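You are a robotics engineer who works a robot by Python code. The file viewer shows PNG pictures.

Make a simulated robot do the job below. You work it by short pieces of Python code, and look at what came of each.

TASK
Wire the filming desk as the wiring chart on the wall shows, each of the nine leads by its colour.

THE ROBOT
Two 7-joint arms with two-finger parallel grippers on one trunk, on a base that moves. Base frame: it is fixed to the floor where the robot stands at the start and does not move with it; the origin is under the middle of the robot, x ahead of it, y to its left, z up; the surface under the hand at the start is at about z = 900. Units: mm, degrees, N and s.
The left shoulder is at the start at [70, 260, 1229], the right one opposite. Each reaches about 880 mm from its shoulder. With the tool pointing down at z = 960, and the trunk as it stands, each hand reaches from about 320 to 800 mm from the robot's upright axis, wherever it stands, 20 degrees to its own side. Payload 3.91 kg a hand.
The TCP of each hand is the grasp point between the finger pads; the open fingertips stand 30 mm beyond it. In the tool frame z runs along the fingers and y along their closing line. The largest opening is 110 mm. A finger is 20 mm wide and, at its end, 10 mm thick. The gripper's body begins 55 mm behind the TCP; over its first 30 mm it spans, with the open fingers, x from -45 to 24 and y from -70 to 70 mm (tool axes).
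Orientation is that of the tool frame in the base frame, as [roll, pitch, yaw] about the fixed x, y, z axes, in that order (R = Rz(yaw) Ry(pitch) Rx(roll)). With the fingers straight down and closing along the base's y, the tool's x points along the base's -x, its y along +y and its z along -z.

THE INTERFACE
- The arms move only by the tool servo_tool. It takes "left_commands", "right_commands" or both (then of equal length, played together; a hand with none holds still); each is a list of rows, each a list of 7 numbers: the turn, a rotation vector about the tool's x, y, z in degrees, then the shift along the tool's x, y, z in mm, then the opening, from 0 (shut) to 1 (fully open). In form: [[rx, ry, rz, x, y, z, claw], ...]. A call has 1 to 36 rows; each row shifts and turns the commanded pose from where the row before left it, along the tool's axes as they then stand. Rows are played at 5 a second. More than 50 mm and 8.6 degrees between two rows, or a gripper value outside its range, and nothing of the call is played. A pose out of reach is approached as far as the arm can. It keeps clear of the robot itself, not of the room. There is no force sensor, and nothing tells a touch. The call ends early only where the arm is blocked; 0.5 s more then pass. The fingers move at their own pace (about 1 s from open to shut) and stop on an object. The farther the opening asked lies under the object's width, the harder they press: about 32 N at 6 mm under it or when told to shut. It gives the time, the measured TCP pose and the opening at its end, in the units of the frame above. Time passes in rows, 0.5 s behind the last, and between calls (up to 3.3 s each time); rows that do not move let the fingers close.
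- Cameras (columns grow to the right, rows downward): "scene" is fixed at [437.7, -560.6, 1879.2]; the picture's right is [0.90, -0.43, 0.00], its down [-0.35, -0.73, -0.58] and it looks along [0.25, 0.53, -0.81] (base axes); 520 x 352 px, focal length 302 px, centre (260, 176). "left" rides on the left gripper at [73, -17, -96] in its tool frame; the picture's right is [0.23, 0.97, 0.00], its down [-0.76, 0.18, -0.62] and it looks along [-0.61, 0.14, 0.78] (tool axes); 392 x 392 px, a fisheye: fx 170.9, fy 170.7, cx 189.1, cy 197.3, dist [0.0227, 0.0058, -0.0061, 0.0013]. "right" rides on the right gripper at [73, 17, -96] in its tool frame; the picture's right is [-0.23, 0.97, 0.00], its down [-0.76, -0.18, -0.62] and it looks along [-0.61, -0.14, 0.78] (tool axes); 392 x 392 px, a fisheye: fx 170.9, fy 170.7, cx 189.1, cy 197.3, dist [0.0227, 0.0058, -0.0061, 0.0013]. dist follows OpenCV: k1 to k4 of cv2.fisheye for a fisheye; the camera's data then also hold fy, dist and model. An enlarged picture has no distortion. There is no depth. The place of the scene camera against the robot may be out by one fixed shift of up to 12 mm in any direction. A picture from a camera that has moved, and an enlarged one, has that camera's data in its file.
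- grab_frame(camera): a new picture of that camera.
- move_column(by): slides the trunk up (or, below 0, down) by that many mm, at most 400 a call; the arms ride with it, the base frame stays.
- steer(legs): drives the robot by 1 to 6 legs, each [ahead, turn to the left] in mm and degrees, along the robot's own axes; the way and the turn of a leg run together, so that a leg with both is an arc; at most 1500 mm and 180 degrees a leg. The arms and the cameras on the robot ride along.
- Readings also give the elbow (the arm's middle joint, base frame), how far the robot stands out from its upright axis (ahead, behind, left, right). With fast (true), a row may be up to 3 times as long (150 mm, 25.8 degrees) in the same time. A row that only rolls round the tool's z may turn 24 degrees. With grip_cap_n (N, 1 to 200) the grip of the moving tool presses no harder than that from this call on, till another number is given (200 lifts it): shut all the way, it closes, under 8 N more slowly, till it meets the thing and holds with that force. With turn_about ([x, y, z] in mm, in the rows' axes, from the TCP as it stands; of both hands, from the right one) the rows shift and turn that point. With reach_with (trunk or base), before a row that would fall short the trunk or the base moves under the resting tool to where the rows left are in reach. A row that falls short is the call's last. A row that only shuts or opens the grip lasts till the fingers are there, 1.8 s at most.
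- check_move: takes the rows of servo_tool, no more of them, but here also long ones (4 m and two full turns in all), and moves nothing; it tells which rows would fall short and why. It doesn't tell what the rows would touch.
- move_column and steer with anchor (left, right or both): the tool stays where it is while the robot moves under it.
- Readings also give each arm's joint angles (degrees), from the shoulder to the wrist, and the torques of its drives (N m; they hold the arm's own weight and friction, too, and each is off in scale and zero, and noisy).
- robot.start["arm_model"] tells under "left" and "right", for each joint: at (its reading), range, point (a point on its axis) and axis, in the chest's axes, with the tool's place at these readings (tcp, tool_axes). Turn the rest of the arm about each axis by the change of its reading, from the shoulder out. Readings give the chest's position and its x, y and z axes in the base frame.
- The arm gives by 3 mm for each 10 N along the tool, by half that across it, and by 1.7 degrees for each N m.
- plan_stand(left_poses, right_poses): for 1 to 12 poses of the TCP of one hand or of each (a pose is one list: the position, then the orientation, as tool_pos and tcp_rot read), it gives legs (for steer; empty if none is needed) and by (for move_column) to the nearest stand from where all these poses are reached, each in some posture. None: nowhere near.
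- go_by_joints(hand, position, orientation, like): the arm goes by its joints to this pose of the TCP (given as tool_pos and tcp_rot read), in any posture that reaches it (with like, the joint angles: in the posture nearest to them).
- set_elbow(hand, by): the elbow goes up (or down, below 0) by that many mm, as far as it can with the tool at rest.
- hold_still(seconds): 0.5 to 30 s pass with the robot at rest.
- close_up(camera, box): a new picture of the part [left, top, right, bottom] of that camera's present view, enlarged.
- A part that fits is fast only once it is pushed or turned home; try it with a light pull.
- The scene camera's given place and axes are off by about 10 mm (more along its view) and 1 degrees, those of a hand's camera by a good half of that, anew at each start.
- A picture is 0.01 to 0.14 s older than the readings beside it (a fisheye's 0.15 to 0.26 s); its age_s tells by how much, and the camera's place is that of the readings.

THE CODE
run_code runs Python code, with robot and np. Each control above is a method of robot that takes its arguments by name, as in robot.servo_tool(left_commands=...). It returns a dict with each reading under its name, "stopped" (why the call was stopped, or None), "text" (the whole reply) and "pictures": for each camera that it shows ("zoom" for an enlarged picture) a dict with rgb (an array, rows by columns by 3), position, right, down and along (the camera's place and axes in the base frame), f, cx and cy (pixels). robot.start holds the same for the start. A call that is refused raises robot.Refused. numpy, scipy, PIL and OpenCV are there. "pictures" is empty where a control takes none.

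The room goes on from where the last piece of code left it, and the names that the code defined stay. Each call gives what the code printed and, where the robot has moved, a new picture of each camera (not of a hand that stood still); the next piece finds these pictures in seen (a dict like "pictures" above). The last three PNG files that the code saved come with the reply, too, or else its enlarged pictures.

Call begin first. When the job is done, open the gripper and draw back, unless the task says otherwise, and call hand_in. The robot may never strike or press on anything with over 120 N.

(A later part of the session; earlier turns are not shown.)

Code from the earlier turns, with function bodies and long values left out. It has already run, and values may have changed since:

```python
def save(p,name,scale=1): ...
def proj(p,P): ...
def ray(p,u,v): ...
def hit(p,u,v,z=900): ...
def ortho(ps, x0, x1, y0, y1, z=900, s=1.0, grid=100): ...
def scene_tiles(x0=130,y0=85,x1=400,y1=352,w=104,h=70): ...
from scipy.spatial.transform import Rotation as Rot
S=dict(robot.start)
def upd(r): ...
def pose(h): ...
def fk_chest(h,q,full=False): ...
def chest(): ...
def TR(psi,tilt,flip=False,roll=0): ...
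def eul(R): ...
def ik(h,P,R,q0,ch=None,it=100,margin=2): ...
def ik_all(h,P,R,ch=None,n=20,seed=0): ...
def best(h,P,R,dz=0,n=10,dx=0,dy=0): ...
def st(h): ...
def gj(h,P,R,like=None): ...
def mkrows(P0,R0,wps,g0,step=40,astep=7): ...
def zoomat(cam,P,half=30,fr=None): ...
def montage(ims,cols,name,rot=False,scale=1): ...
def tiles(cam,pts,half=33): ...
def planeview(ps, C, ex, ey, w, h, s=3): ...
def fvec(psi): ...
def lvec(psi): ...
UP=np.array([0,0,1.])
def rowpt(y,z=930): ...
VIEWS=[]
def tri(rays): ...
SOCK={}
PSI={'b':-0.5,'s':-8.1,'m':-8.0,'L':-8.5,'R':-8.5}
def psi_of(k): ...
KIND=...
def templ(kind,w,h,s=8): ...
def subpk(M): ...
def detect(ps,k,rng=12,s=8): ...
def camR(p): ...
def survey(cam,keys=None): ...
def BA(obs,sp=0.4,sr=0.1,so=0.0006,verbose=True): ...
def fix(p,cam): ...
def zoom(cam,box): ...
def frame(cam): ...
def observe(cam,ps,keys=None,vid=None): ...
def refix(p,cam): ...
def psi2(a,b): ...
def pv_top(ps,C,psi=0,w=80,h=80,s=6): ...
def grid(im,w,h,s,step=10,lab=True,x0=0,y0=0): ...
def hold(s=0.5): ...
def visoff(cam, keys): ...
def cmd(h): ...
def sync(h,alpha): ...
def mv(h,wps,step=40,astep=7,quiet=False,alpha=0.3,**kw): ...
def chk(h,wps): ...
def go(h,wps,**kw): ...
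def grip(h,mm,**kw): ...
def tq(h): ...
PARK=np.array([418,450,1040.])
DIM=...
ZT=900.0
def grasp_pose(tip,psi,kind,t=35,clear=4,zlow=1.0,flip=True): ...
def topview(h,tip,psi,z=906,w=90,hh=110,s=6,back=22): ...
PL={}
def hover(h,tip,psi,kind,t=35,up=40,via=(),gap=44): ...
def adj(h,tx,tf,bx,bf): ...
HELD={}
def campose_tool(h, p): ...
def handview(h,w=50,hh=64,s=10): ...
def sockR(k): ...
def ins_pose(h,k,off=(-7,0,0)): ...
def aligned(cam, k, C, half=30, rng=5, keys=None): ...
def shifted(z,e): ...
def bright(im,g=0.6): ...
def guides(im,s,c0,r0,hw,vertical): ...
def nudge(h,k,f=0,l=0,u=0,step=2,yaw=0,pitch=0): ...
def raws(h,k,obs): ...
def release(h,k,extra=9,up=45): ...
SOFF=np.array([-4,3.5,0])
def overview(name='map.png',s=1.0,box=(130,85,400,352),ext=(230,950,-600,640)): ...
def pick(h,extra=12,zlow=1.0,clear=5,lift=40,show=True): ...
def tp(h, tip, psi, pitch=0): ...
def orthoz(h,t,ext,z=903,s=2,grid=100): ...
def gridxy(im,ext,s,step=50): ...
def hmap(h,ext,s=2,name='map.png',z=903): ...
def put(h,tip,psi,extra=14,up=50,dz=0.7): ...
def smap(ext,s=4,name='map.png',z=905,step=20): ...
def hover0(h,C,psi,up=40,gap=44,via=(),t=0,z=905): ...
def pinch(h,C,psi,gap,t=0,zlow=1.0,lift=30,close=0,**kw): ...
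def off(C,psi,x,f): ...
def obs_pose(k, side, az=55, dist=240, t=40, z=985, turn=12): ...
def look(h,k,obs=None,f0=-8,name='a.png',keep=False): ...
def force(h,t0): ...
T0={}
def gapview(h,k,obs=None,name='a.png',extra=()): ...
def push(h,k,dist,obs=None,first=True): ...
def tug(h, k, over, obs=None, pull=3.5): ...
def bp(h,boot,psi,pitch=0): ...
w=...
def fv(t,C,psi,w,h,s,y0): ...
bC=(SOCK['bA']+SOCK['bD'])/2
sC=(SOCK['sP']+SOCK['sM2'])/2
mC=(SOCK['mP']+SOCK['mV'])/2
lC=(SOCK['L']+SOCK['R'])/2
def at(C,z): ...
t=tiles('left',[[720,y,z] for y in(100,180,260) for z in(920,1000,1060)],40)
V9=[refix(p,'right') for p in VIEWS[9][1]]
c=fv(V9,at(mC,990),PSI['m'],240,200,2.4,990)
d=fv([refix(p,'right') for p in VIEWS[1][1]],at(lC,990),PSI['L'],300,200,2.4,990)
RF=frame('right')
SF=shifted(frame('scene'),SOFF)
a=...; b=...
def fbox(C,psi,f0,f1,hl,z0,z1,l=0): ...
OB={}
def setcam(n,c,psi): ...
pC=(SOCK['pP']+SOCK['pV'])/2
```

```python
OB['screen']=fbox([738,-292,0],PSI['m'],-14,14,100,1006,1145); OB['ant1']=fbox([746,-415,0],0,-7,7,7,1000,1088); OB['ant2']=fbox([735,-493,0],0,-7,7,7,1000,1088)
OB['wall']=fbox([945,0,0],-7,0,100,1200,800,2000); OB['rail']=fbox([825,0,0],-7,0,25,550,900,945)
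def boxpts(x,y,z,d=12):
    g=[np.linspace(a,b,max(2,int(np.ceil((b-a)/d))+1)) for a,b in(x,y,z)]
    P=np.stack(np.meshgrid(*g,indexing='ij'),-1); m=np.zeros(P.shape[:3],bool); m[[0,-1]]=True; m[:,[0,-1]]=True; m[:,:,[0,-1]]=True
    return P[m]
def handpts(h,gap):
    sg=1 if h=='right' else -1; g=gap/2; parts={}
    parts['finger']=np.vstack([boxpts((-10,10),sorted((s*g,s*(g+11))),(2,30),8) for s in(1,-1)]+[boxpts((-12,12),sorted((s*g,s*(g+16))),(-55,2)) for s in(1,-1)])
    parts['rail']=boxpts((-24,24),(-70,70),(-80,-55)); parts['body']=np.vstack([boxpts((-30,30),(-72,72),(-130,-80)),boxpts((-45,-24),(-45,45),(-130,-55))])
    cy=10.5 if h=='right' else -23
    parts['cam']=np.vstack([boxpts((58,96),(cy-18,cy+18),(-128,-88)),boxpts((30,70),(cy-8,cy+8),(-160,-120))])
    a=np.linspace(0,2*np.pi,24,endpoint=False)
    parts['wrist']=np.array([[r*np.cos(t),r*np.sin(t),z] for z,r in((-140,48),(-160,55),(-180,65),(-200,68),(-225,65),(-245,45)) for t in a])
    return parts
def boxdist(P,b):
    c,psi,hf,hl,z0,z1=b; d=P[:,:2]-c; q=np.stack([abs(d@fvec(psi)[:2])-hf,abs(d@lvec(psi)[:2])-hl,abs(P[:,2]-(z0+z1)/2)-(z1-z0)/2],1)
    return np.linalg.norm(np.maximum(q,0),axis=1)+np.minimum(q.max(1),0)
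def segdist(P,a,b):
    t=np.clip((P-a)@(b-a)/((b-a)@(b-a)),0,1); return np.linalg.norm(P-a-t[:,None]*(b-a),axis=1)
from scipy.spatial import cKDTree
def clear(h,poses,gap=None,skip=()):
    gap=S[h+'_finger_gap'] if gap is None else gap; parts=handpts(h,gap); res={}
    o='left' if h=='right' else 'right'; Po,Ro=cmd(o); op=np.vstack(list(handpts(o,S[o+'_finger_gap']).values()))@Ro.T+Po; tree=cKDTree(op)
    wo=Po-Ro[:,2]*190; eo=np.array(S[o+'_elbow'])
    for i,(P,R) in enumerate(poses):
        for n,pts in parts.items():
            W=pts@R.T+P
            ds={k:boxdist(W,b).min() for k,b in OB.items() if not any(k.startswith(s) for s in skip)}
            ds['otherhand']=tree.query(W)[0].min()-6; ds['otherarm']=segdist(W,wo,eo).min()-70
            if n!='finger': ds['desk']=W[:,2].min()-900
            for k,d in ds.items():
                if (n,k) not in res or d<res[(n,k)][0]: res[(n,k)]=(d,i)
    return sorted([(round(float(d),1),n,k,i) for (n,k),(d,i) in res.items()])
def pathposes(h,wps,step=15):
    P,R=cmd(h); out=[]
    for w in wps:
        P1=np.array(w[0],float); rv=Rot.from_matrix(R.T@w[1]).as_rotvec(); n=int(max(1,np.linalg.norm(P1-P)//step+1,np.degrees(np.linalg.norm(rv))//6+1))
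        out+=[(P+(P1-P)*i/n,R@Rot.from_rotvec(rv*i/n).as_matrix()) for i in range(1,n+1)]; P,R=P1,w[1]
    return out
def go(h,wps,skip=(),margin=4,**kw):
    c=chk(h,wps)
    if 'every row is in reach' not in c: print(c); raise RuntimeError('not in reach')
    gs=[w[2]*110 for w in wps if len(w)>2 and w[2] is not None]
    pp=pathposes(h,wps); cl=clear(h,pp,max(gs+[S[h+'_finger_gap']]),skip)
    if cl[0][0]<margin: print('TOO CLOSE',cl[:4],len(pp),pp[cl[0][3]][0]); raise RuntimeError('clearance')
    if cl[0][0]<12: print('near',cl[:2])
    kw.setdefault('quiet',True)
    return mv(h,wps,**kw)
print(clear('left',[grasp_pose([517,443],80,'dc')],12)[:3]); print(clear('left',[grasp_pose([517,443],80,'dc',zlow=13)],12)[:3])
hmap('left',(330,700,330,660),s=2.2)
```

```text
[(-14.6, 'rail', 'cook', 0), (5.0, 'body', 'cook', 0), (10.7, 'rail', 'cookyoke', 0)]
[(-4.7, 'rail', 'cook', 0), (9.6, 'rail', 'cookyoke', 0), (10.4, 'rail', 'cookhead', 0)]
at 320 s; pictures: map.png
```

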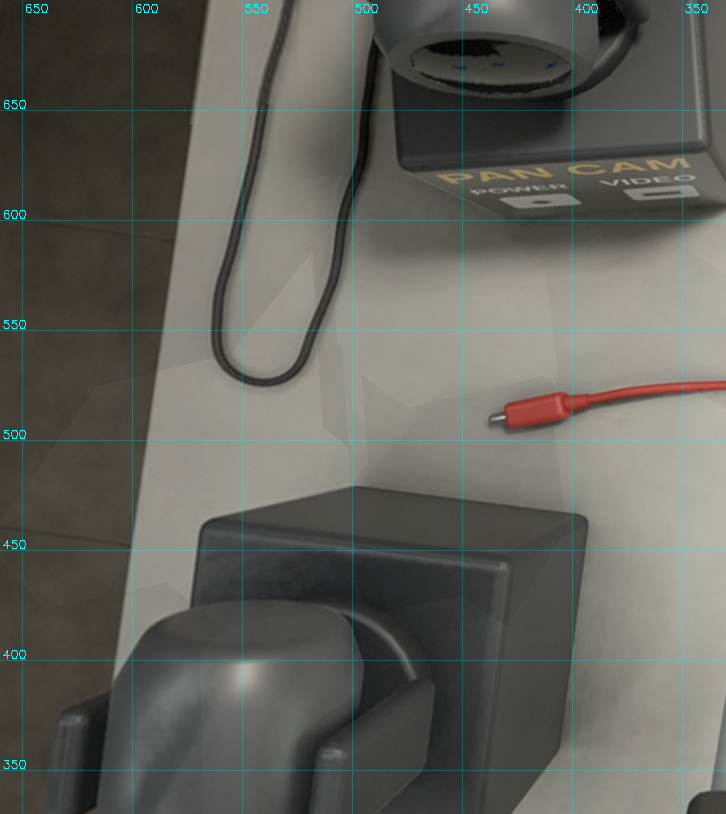

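```python
PARK2=np.array([426,538,1040.])
setcam('cook',PARK2,-7)
def fake(kind,t):
    P,R=grasp_pose([0,0],0,kind,t,5); return dict(kind=kind,tip=R.T@(np.array([0,0,ZT+DIM[kind]['H']/2])-P),t=t,Rp=R.T)
for t in(35,40,45):
    HELD['left']=fake('dc',t)
    print(t,clear('left',[ins_pose('left','pP',(f,0,0)) for f in(-30,-8,9)],12)[:3])
    HELD['left']=fake('v',t)
    print(t,clear('left',[ins_pose('left','pV',(f,0,0)) for f in(-30,-8,9)],20)[:3])
    print('  pick',clear('left',[grasp_pose([509,438],99,'dc',t)],24)[:2])
HELD.pop('left'); setcam('cook',PARK,-7)
R0=TR(-7,0,True)
print(chk('left',[([418,450,1150],R0),(PARK,R0),(PARK2+[0,0,15],R0),(PARK2,R0)]))
```

```text
35 [(4.0, 'finger', 'pan', 2), (13.5, 'rail', 'cook', 0), (13.6, 'cam', 'panhead', 2)]
35 [(4.0, 'finger', 'pan', 2), (14.4, 'cam', 'panhead', 2), (38.3, 'finger', 'panhead', 2)]
  pick [(4.0, 'body', 'pan', 0), (7.9, 'rail', 'pan', 0)]
40 [(4.0, 'finger', 'pan', 2), (12.0, 'body', 'cook', 1), (13.5, 'rail', 'cook', 0)]
40 [(4.0, 'finger', 'pan', 2), (25.1, 'cam', 'panhead', 2), (40.5, 'finger', 'panhead', 2)]
  pick [(3.9, 'body', 'pan', 0), (7.4, 'rail', 'pan', 0)]
45 [(4.0, 'finger', 'pan', 2), (11.5, 'body', 'cook', 2), (13.5, 'rail', 'cook', 0)]
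45 [(4.0, 'finger', 'pan', 2), (36.7, 'cam', 'panhead', 2), (42.0, 'finger', 'panhead', 2)]
  pick [(3.5, 'body', 'pan', 0), (7.0, 'rail', 'pan', 0)]
every row is in reach
at 320 s; pictures: scene
```

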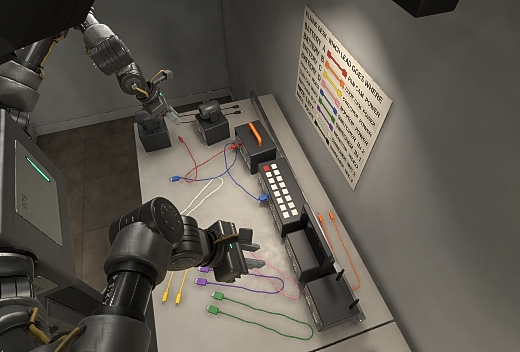

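```python
def cam_take(P,psi,via=()):
    R=TR(psi,0,True); go('left',list(via)+[(P+UP*115,R,1.0)]); hold(); go('left',[(P+UP*50,R),(P,R)],step=18,skip=('cook',)); hold()
    print('gap',grip('left',70)); hold(); mv('left',[(P+UP*22,R)],step=5,alpha=0,quiet=True)
def cam_set(P,psi):
    R=TR(psi,0,True); mv('left',[(P+UP*9,R,None,6),(P+UP*0.5,R,None,2.5)],alpha=0,quiet=True); hold(); print('set err',pose('left')[0]-P)
    grip('left',110); hold(); setcam('cook',P,psi); go('left',[(P+UP*115,R)],step=25,skip=('cook',))
cam_take(PARK,-7)
go('left',[(PARK2+UP*20,R0)],step=12,skip=('cook',),alpha=0); cam_set(PARK2,-7)
hover('left',[509,438],99,'dc',t=40,via=[([470,380,1180],TR(50,15,True))],gap=36)
```

```text
gap 79.8
set err [ 0.5 -2.3 -0.4]
near [(7.5, 'rail', 'pan', 26), (7.7, 'finger', 'pan', 26)]
at 341 s; pictures: scene, left, top.png
```

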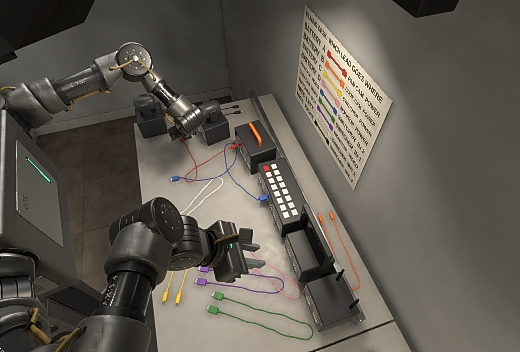

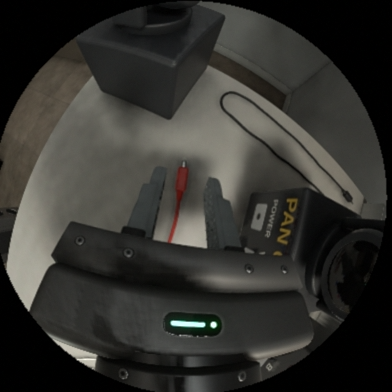

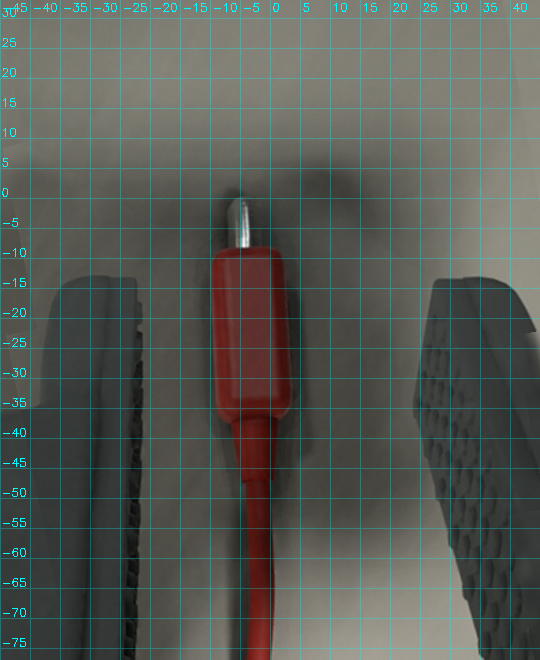

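```python
adj('left',-4.3,0.8,-2.0,-47); PL['left']['psi']=98
pick('left')
def approach(h,k,via=(),f=-9,**kw):
    go(h,list(via)+[(*ins_pose(h,k,(-28,0,6)),None,18),(*ins_pose(h,k,(f,0,0)),None,8)],step=22,astep=6,**kw); hold()
def watch(h,k,side,via=(),**kw):
    w=obs_pose(k,side,**kw); go(h,list(via)+[(w[0]+UP*70,w[1],0.15),w]); hold()
approach('left','pP',via=[tp('left',[520,420,985],80),tp('left',[560,395,975],25)])
watch('right','pP',-1,via=[([480,-50,1150],TR(20,30,True))])
o=look('left','pP','right')
```

```text
near [(7.7, 'body', 'pan', 0), (10.5, 'rail', 'pan', 0)]
picked; err at grasp [ 0.67 -0.27  0.59] gap 10.9
left det shift [0.36 0.31 0.09] scores 0.93 0.97 cam at [-52.  15. 155.] 
right det shift [0.47 0.02 0.39] scores 0.96 0.98 cam at [-126. -211.  162.] u_true=u_seen+-0.77*l
at 357 s; pictures: scene, right, left, hand.png, a.png
```

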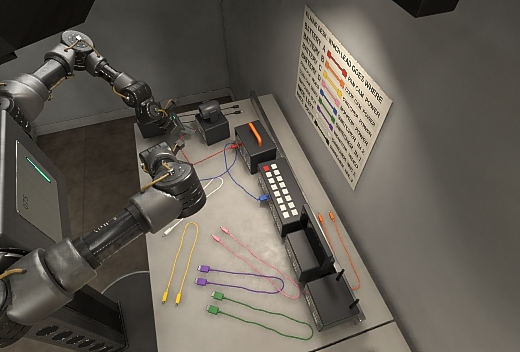

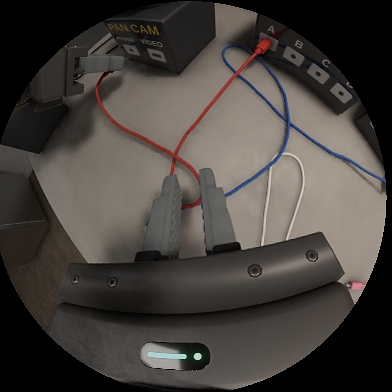

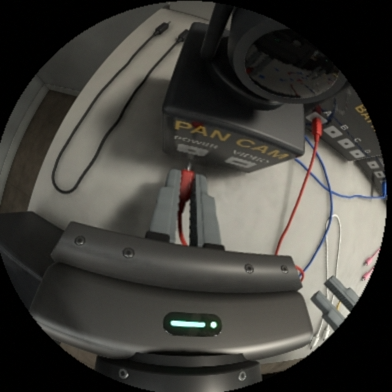

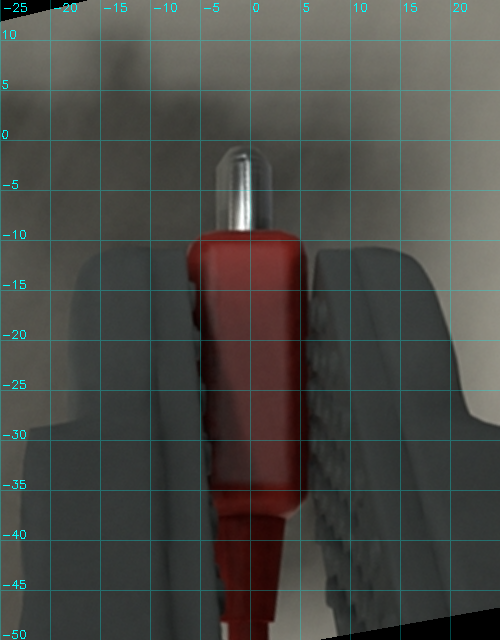

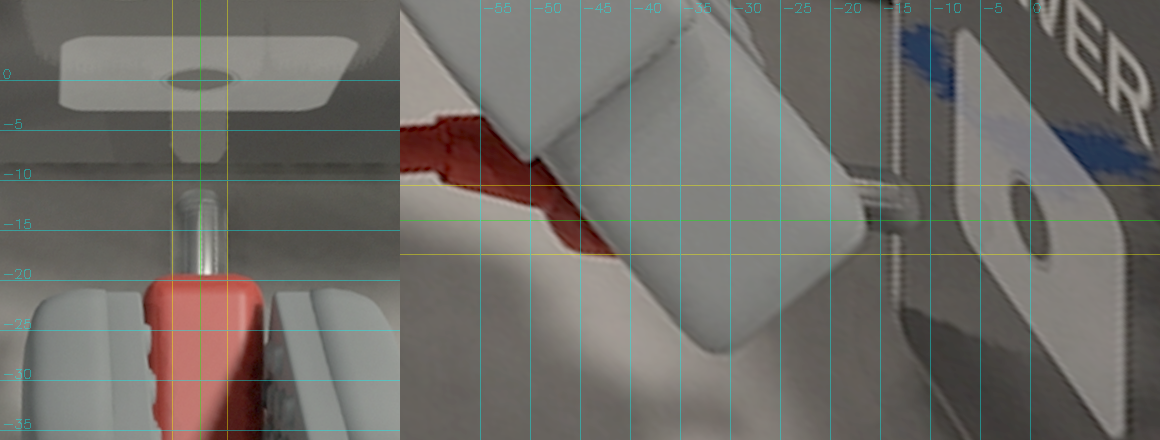

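```python
nudge('left','pP',3,0,-1.6,pitch=6.5); print(clear('left',[cmd('left')])[:3]); o=look('left','pP','right')
```

```text
[(11.3, 'body', 'cook', 0), (13.4, 'rail', 'cook', 0), (20.0, 'finger', 'pan', 0)]
left det shift [ 0.05 -0.22  0.04] scores 0.97 0.98 cam at [-65.  15. 147.] 
right det shift [0.34 0.05 0.33] scores 0.95 0.97 cam at [-126. -211.  163.] u_true=u_seen+-0.77*l
at 359 s; pictures: scene, left, a.png
```

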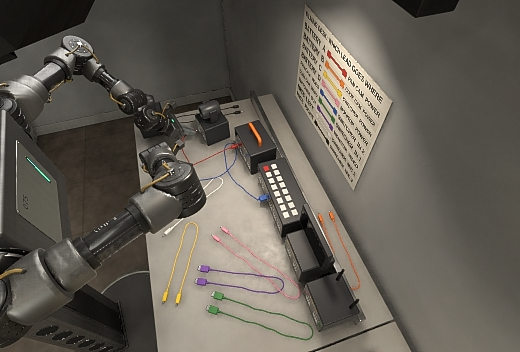

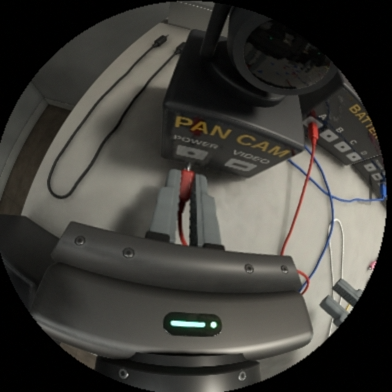

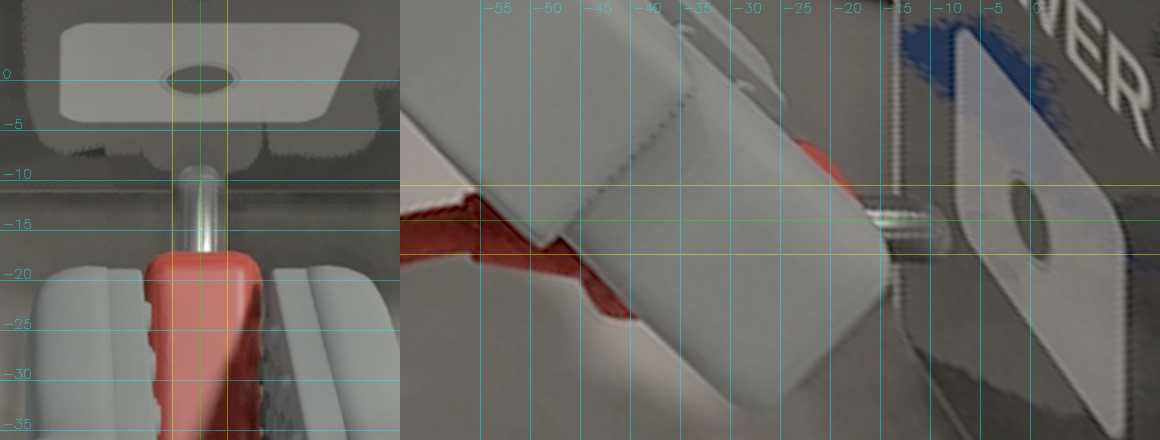

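```python
def devshift(cam,k):
    z=zoomat(cam,SOCK[k],25); X,sc,sc2=detect([z],k,rng=10); return X,sc,sc2
nudge('left','pP',4,0,0.7); X0=devshift('right','pV'); print(X0)
a=push('left','pP',13,'right'); X1=devshift('right','pV'); print(sockR('pV').T@(X1[0]-X0[0]),X1[1:])
b=push('left','pP',4,'right',False); X1=devshift('right','pV'); print(sockR('pV').T@(X1[0]-X0[0]),X1[1:])
montage(a+b,4,'a.png')
```

```text
(array([603.05, 350.77, 938.85]), np.float32(0.96412426), np.float32(0.9869572))
lag [-2.43  0.27  1.  ] force [ 8.53  1.17 -2.49]
[ 0.   -0.96  1.51] (np.float32(0.96499944), np.float32(0.9876424))
left at [567.2 397.5 958.5] err [-3.83 -1.18  0.3 ] rot err [-0.05  0.1  -0.11] gap 10.8
lag [-3.9  -0.91  0.3 ] force [ 9.05  0.66 -2.45]
[ 0.   -0.97  1.54] (np.float32(0.9657723), np.float32(0.9884237))
at 364 s; pictures: scene, left, a.png
```

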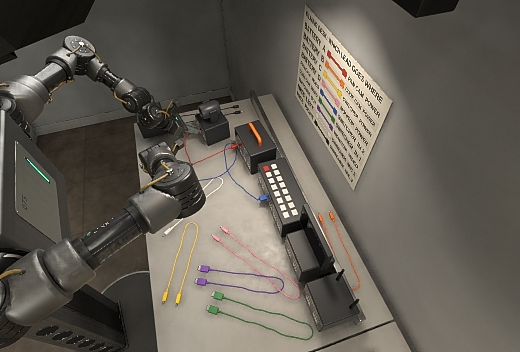

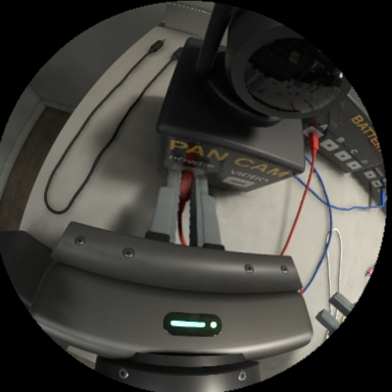

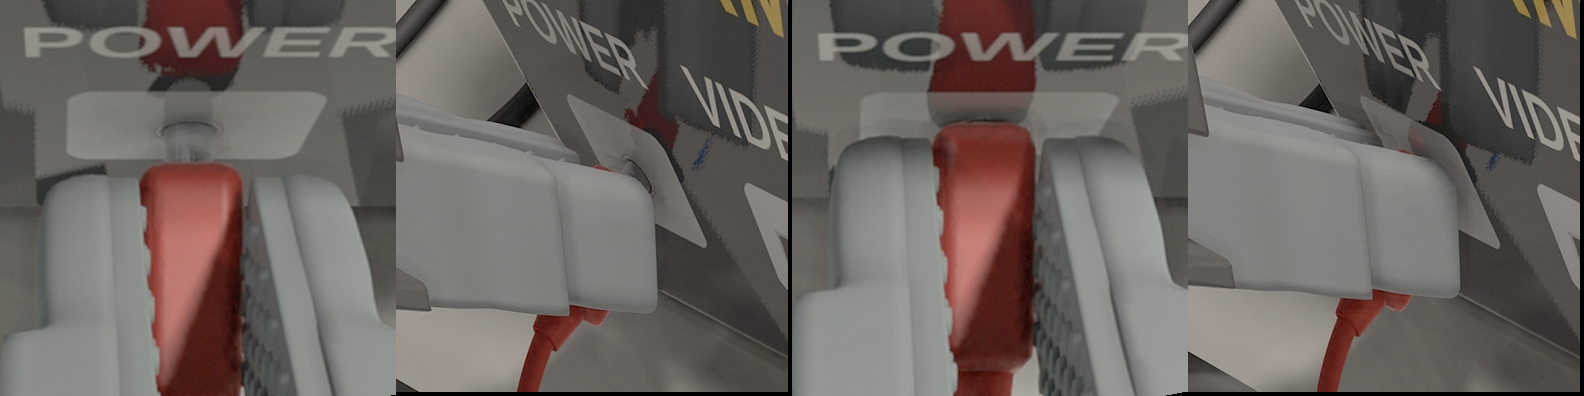

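```python
a=push('left','pP',2,'right',False); X1=devshift('right','pV'); print(sockR('pV').T@(X1[0]-X0[0]),X1[1:])
b=push('left','pP',1.5,'right',False); X1=devshift('right','pV'); print(sockR('pV').T@(X1[0]-X0[0]),X1[1:])
montage(a+b,4,'a.png')
```

```text
left at [567.8 398.1 958.4] err [-5.23 -0.71  0.2 ] rot err [ 0.02  0.1  -0.04] gap 10.8
lag [-5.26 -0.35  0.2 ] force [11.   -0.85 -3.14]
[ 0.   -0.87  1.47] (np.float32(0.9659083), np.float32(0.9892855))
left at [567.9 398.2 958.5] err [-6.62 -0.72  0.3 ] rot err [ 0.01  0.2  -0.04] gap 10.8
lag [-6.66 -0.36  0.3 ] force [15.9  -0.39 -3.81]
[ 0.   -0.46 -0.83] (np.float32(0.9647478), np.float32(0.98787934))
at 366 s; pictures: scene, a.png
```

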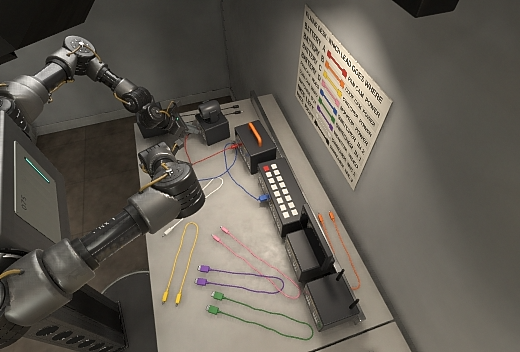

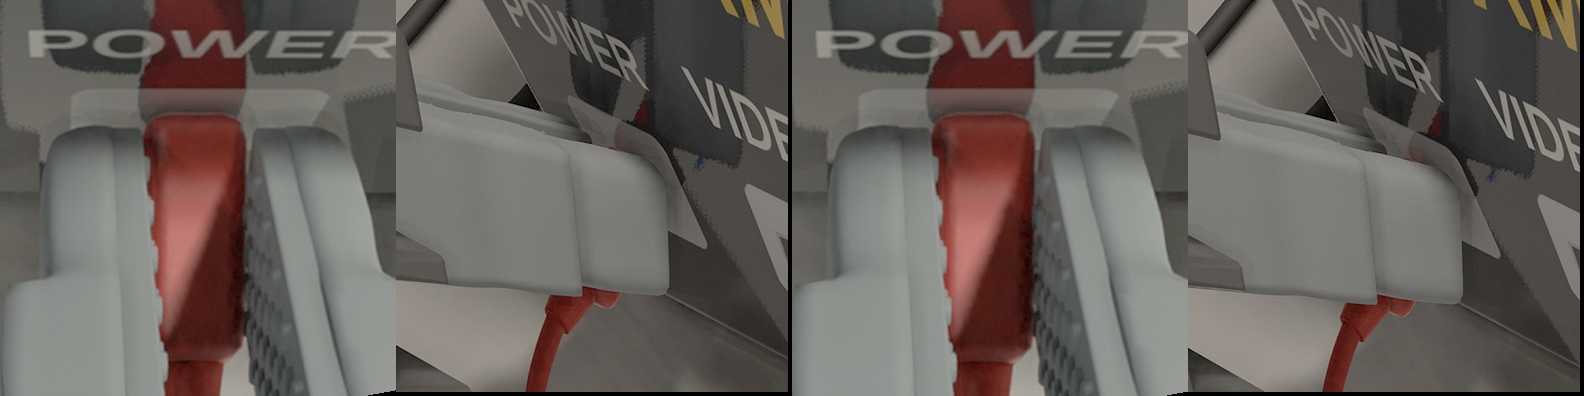

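```python
def tug(h,k,over,press=1.5,pull=3.5):
    if press: nudge(h,k,press,0,0)
    f1=sockR(k).T@force(h,T0[h]); nudge(h,k,-(over+press+pull),0,0); f2=sockR(k).T@force(h,T0[h]); a=gapview(h,k,None)
    nudge(h,k,pull-0.5,0,0); print('press',f1,'pull',f2); return a
def release(h,k,extra=9,up=45,back=25):
    d=DIM[KIND[k]]; grip(h,d['W']+extra); hold(); P,R=cmd(h); Rs=sockR(k)
    go(h,[(P+UP*14-Rs[:,0]*5,R,None,7),(P+UP*up-Rs[:,0]*back,R,None,15)],margin=1); hold(); HELD.pop(h,None)
a=tug('left','pP',6.0,press=0); release('left','pP',back=15); montage(a+gapview('left','pP','right'),3,'a.png')
go('right',[([480,100,1100],TR(40,30,True)),([420,-300,1200],TR(-10,10,True))])
go('left',[([540,380,1130],TR(4,35,True)),([520,250,1120],TR(-10,30,True))]); hold()
hmap('left',(340,720,-60,450),s=2)
```

```text
press [15.9  -0.39 -3.81] pull [-3.78 -1.46 -3.13]
near [(7.0, 'finger', 'pan', 0), (12.1, 'body', 'cook', 0)]
at 379 s; pictures: scene, right, left, a.png, map.png
```

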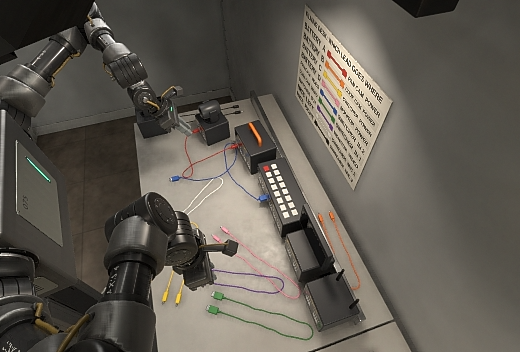

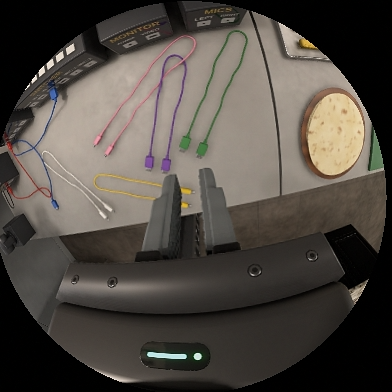

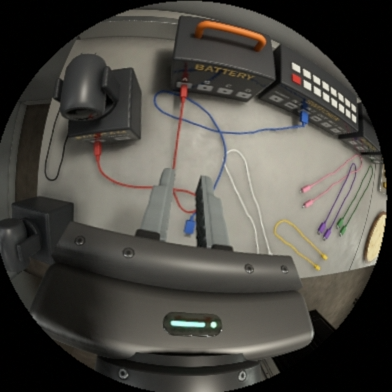

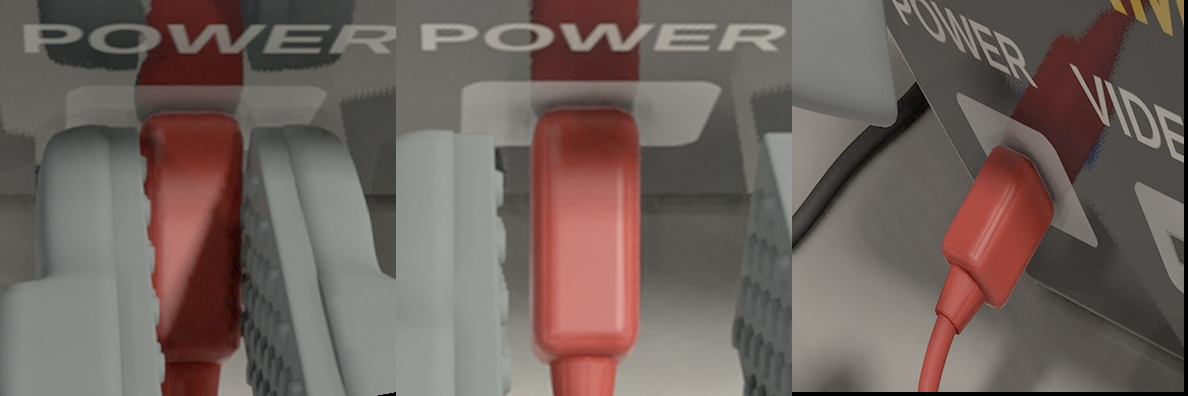

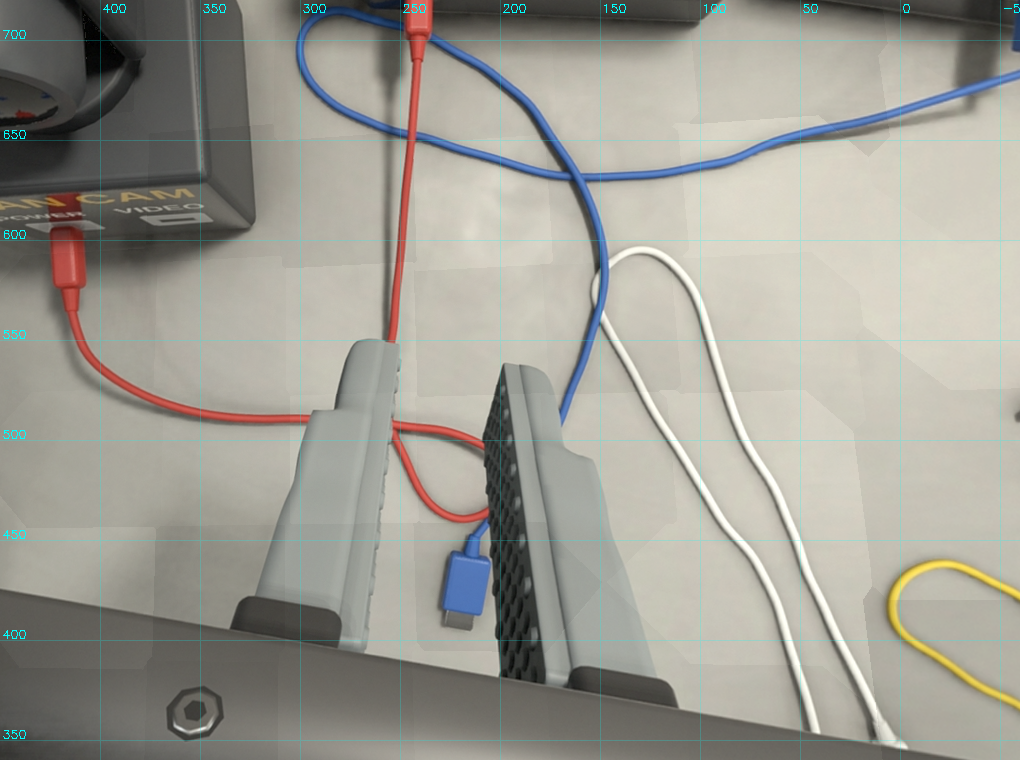

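```python
def hover0(h,C,psi,up=40,gap=44,via=(),t=0,z=903,flip=True):
    R=TR(psi,t,flip); P=np.array([C[0],C[1],ZT+1+10*np.sin(np.radians(t))+up])-R[:,2]*30
    go(h,list(via)+[(P,R,gap/110)]); hold()
    save(topview(h,C,psi,z,w=120,hh=110,s=5,back=0),'top.png')
hover0('left',[506,232],85,gap=70,via=[([506,232,1080],TR(40,10,True))])
```

```text
at 384 s; pictures: scene, left, top.png
```

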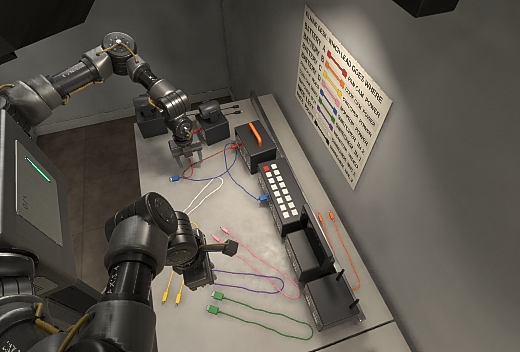

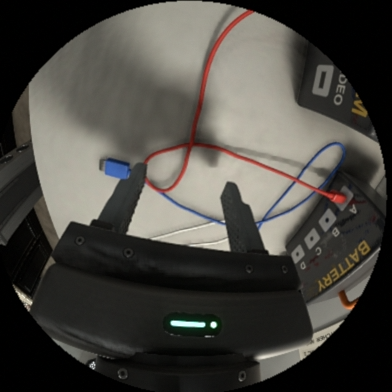

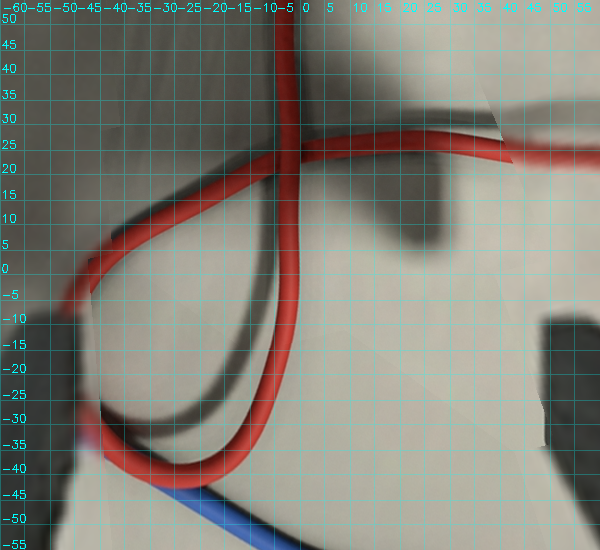

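```python
def pinch(h,C,psi,gap,t=0,zlow=1.0,lift=30,close=0,flip=True,**kw):
    R=TR(psi,t,flip); P=np.array([C[0],C[1],ZT+zlow+10*np.sin(np.radians(t))])-R[:,2]*30
    go(h,[(P+UP*22,R,gap/110)]); hold()
    go(h,[(P+UP*6,R,None,12),(P,R,None,3)],alpha=0,**kw); hold()
    grip(h,close); hold(); go(h,[(P+UP*lift,R,None,10)],**kw); print('gap',S[h+'_finger_gap']); return P,R
pinch('left',off([506,232],85,-4,-3),85,22,lift=25)
go('left',[([480,280,958],TR(60,0,True)),([462,330,950],TR(35,0,True)),([462,335,934],TR(35,0,True))],step=12); hold()
grip('left',20); go('left',[([462,335,960],TR(35,0,True),None,8),([470,290,1100],TR(0,15,True)),([480,200,1130],TR(-20,30,True))]); hold()
smap((340,730,-40,440),s=2,step=50)
```

```text
gap 2.7
at 397 s; pictures: scene, left, map.png
```

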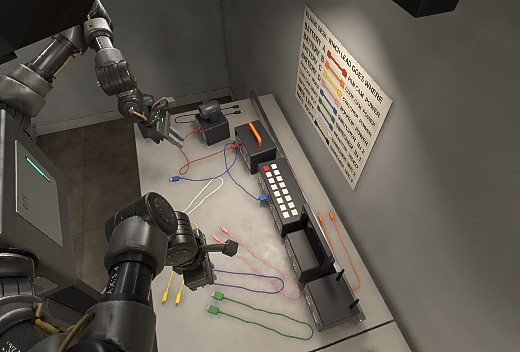

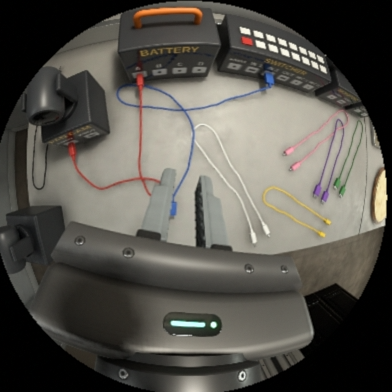

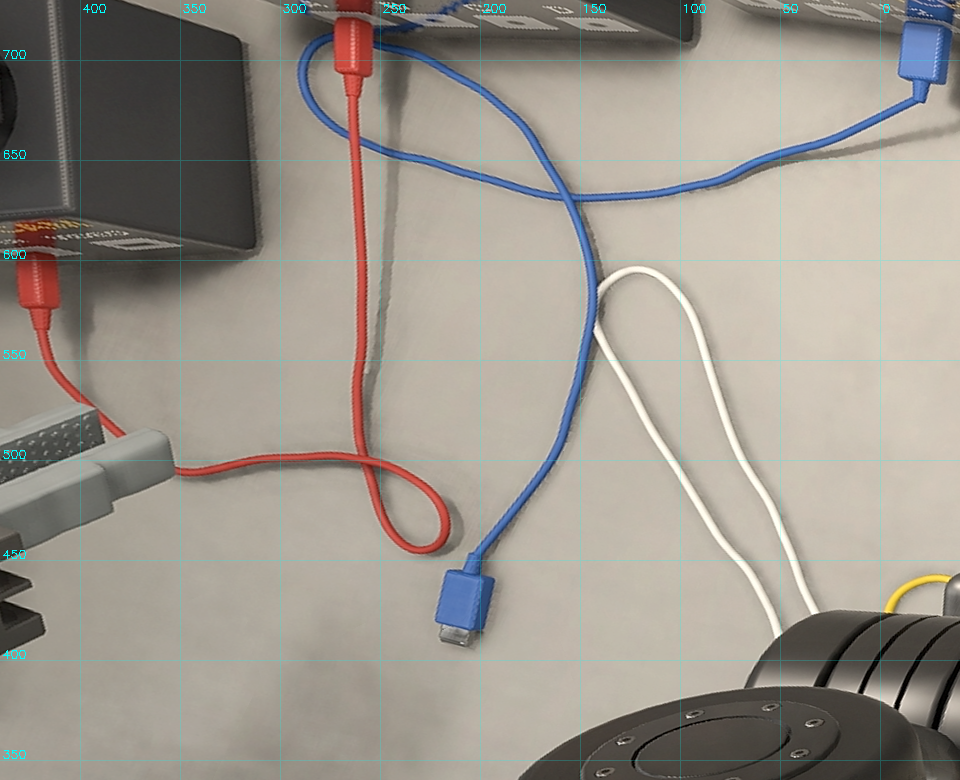

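```python
for t in(30,35,40):
    P,R=grasp_pose([408,213],173,'v',t)
    s=ik_all('left',P,R,n=24); print(t,[(round(m),q.round(0).astype(int).tolist()) for m,q in s[:5]])
st('left')
```

```text
30 [(11, [88, 17, -122, 83, -73, 27, 146])]
35 [(2, [84, 14, -119, 74, -82, 30, 138])]
40 [(2, [85, 9, -126, 67, -82, 40, 133]), (2, [91, -21, 142, 73, 64, 49, -142])]
left [ 480.7  198.6 1129.9] [-179.6  -29.8  -20.4] gap 20.2 q [112.3, 36.7, -112.1, 135.9, -64.6, -22.6, -14.4]
at 397 s; pictures: none, as the robot has not moved
```

```python
hover0('left',[430,212],-7,gap=56,z=905)
```

```text
at 400 s; pictures: scene, left, top.png
```

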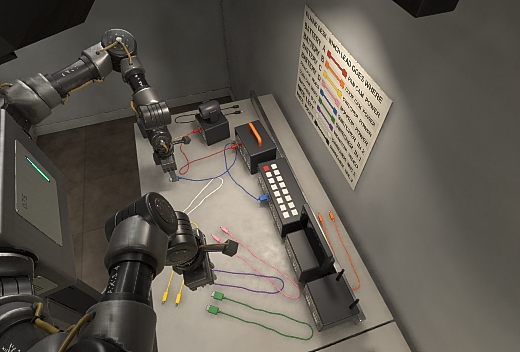

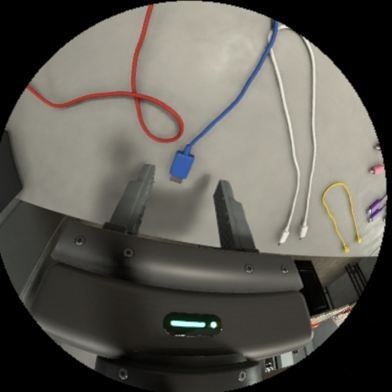

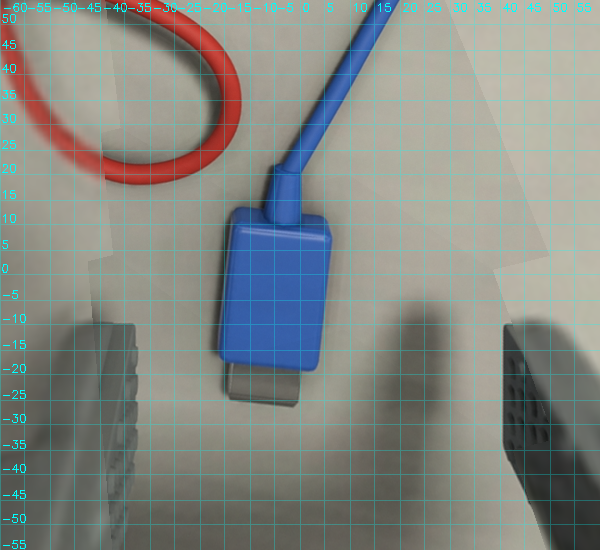

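```python
pinch('left',off([430,212],-7,-5.2,-3.5),-12,32,lift=20)
go('left',[([400,195,950],TR(30,0,True)),([392,165,948],TR(72,0,True)),([392,165,932],TR(72,0,True),None,5)],step=12); hold()
grip('left',34); go('left',[([392,165,950],TR(72,0,True),None,8),([400,175,1030],TR(72,0,True))])
hover('left',[385,143],-108,'v',t=40,via=[([420,190,1040],TR(-20,10,True))],gap=60)
```

```text
gap 18.6
at 419 s; pictures: scene, left, top.png
```

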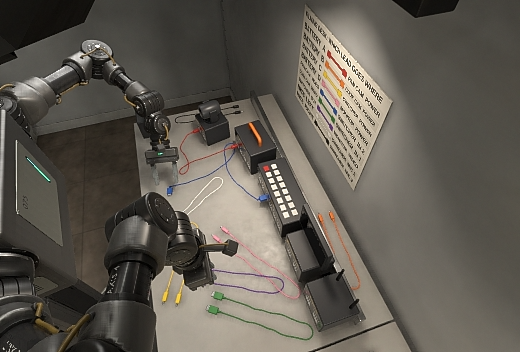

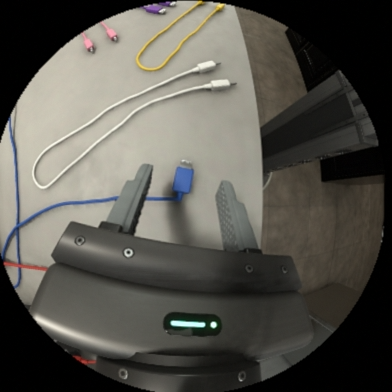

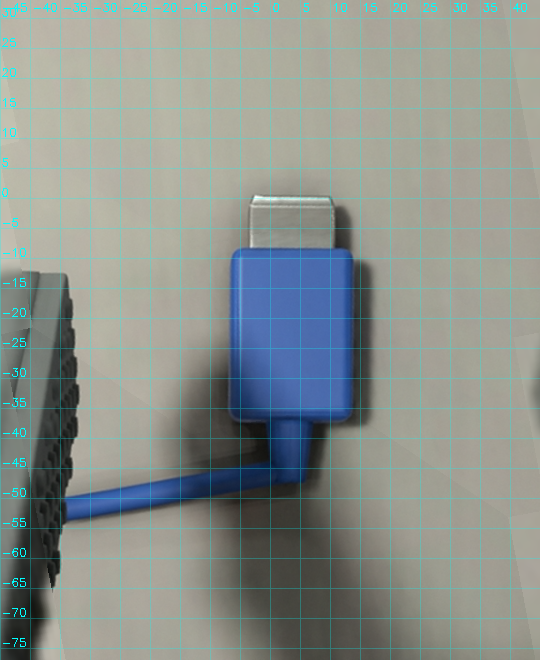

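```python
adj('left',3.6,0.4,3.5,-47); pick('left',show=False)
w=[bp('left',[430,180,1100],-90,-10),bp('left',[470,220,1300],-60,-10),bp('left',[480,280,1430],-50,0)]
go('left',w,step=20); hold(1)
save(zoomat('scene',[560,150,1000],65),'a.png',1.5)
```

```text
picked; err at grasp [ 0.91  0.35 -0.41] gap 18.7
at 432 s; pictures: scene, left, a.png
```

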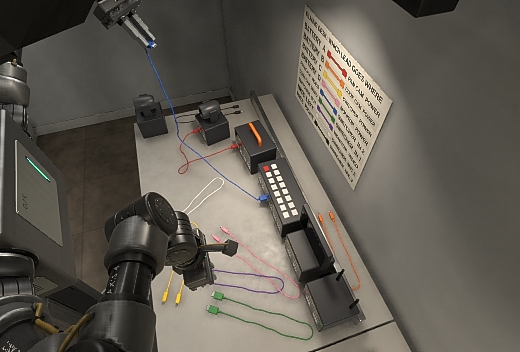

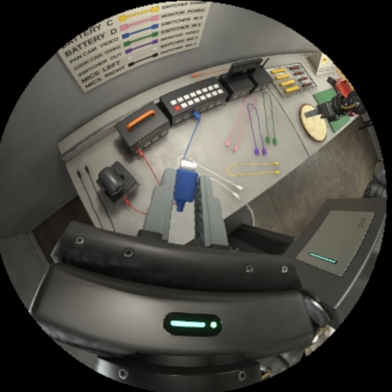

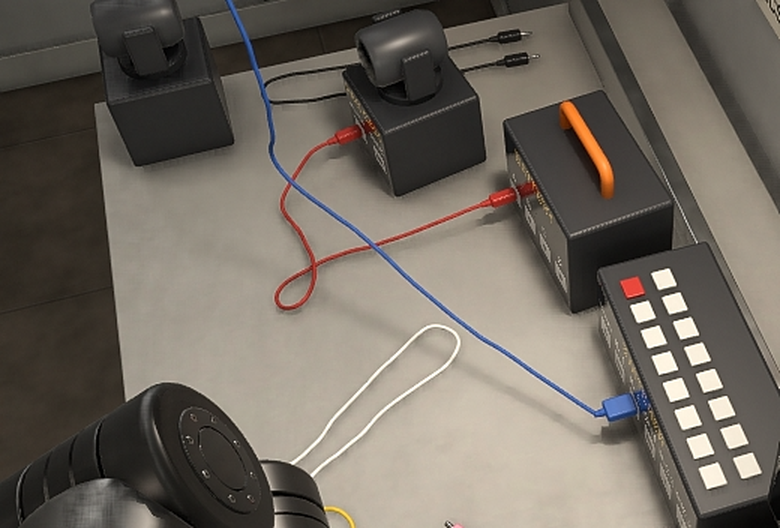

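```python
w=[bp('left',[420,280,1300],-50,-20),bp('left',[380,330,1200],-50,-30),bp('left',[400,400,1150],-30,-30),bp('left',[460,390,1090],-10,-20),bp('left',[520,360,1020],4,-5)]
print(chk('left',w),clear('left',pathposes('left',w))[:3])
go('left',w,step=14); hold()
approach('left','pV')
save(zoomat('scene',[520,180,900],62),'b.png',1.5)
watch('right','pV',-1,via=[([480,-80,1150],TR(20,30,True))])
o=look('left','pV','right')
```

```text
every row is in reach [(52.0, 'finger', 'pan', 37), (55.5, 'finger', 'panhead', 37), (65.4, 'rail', 'cookhead', 34)]
left det shift [-0.54  0.26 -0.2 ] scores 0.89 0.97 cam at [-51.  15. 154.] 
right det shift [ 0.7  -0.56 -0.15] scores 0.95 0.98 cam at [-128. -205.  163.] u_true=u_seen+-0.79*l
at 450 s; pictures: scene, right, left, b.png, a.png
```

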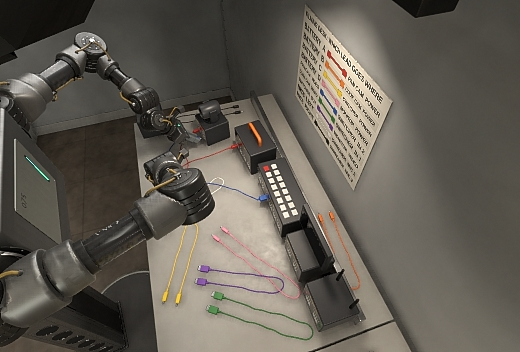

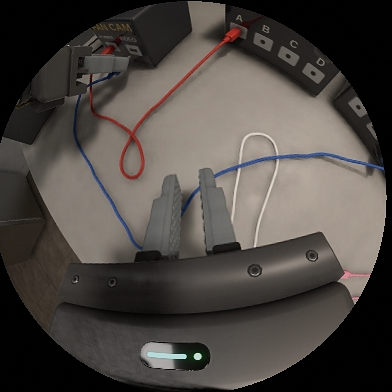

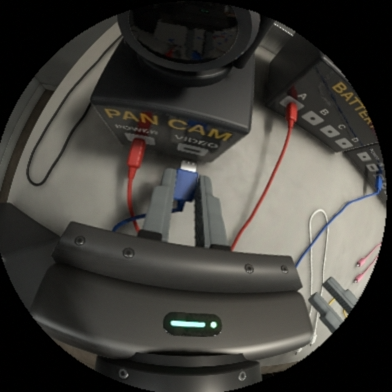

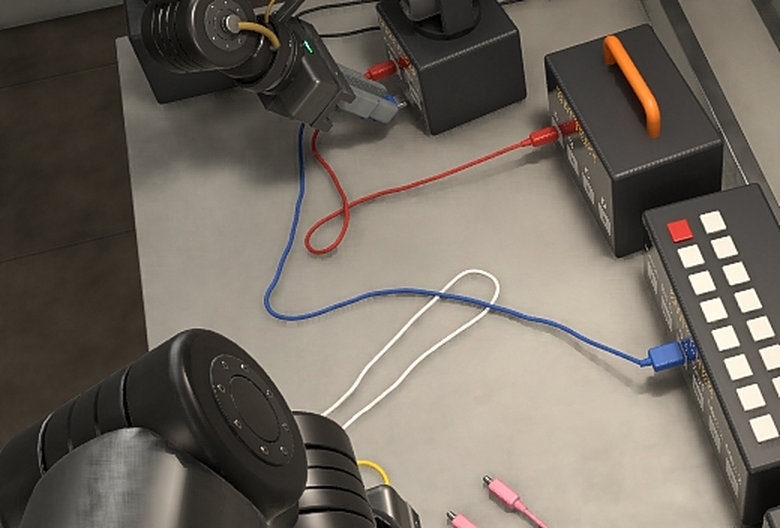

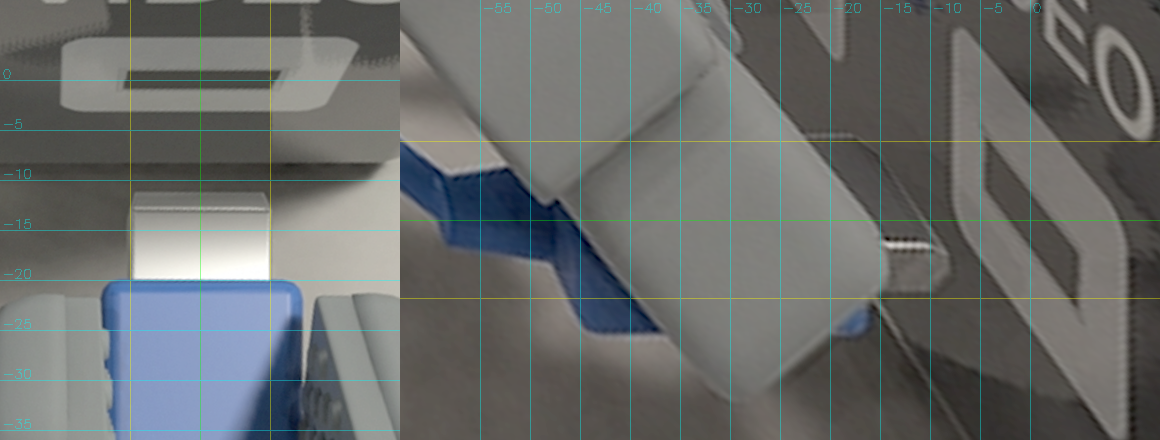

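```python
nudge('left','pV',7,0,-0.7); a=push('left','pV',17,'right'); b=push('left','pV',3,'right',False); montage(a+b,4,'a.png')
```

```text
lag [-3.49  0.61 -0.99] force [ 8.73 -0.76  0.06]
left at [574.7 347.9 963.7] err [-5.52 -0.94 -0.59] rot err [0.01 0.64 0.06] gap 18.7
lag [-5.57 -0.56 -0.59] force [13.28  0.67 -0.71]
at 456 s; pictures: scene, left, a.png
```

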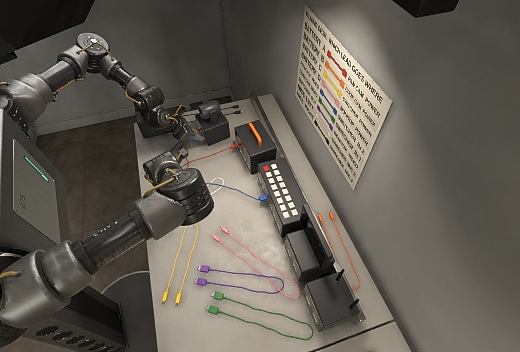

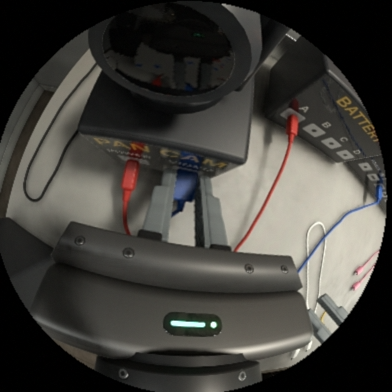

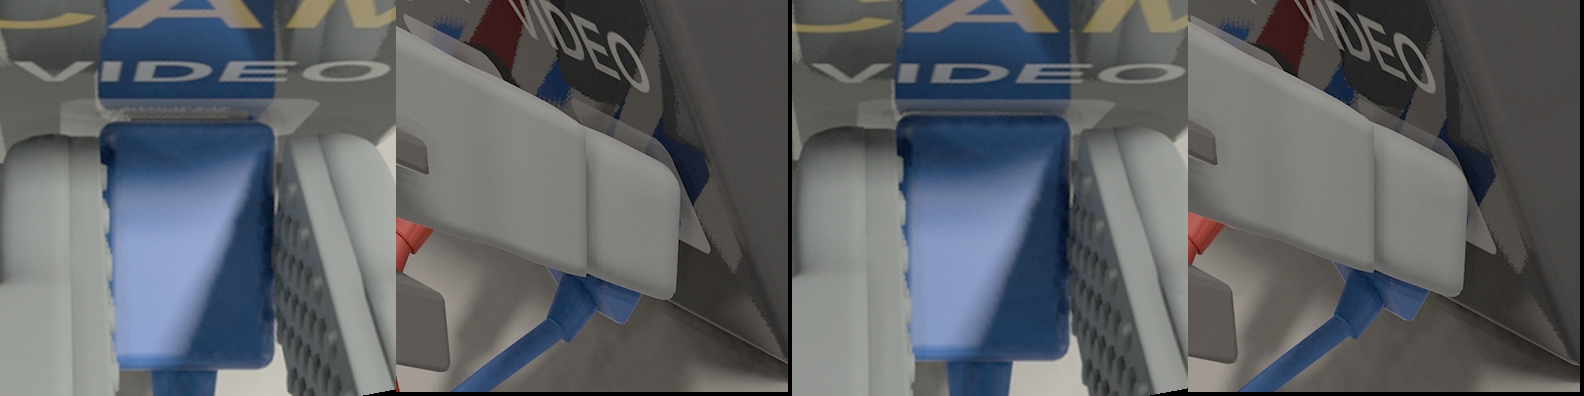

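```python
a=tug('left','pV',5.5,press=1); release('left','pV',back=15)
u=bright(zoomat('right',[620,322,905],12)['rgb'],0.5)
montage(a+gapview('left','pV','right')+[u],4,'a.png')
go('right',[([480,50,1100],TR(35,30,True)),([600,-100,1250],TR(-7,35,True)),([790,-150,1260],TR(-7,45,True))])
go('left',[([520,330,1150],TR(4,30,True)),([450,330,1250],TR(0,10,True))]); hold()
hmap('right',(740,980,-560,60),s=2.2)
```

```text
left at [574.7 347.8 963.7] err [-6.52 -1.11 -0.59] rot err [-0.    0.84  0.06] gap 18.7
press [15.47 -0.08 -1.39] pull [-2.02  0.14 -1.39]
near [(5.9, 'finger', 'pan', 0), (25.1, 'finger', 'panhead', 3)]
at 471 s; pictures: scene, right, left, a.png, map.png
```

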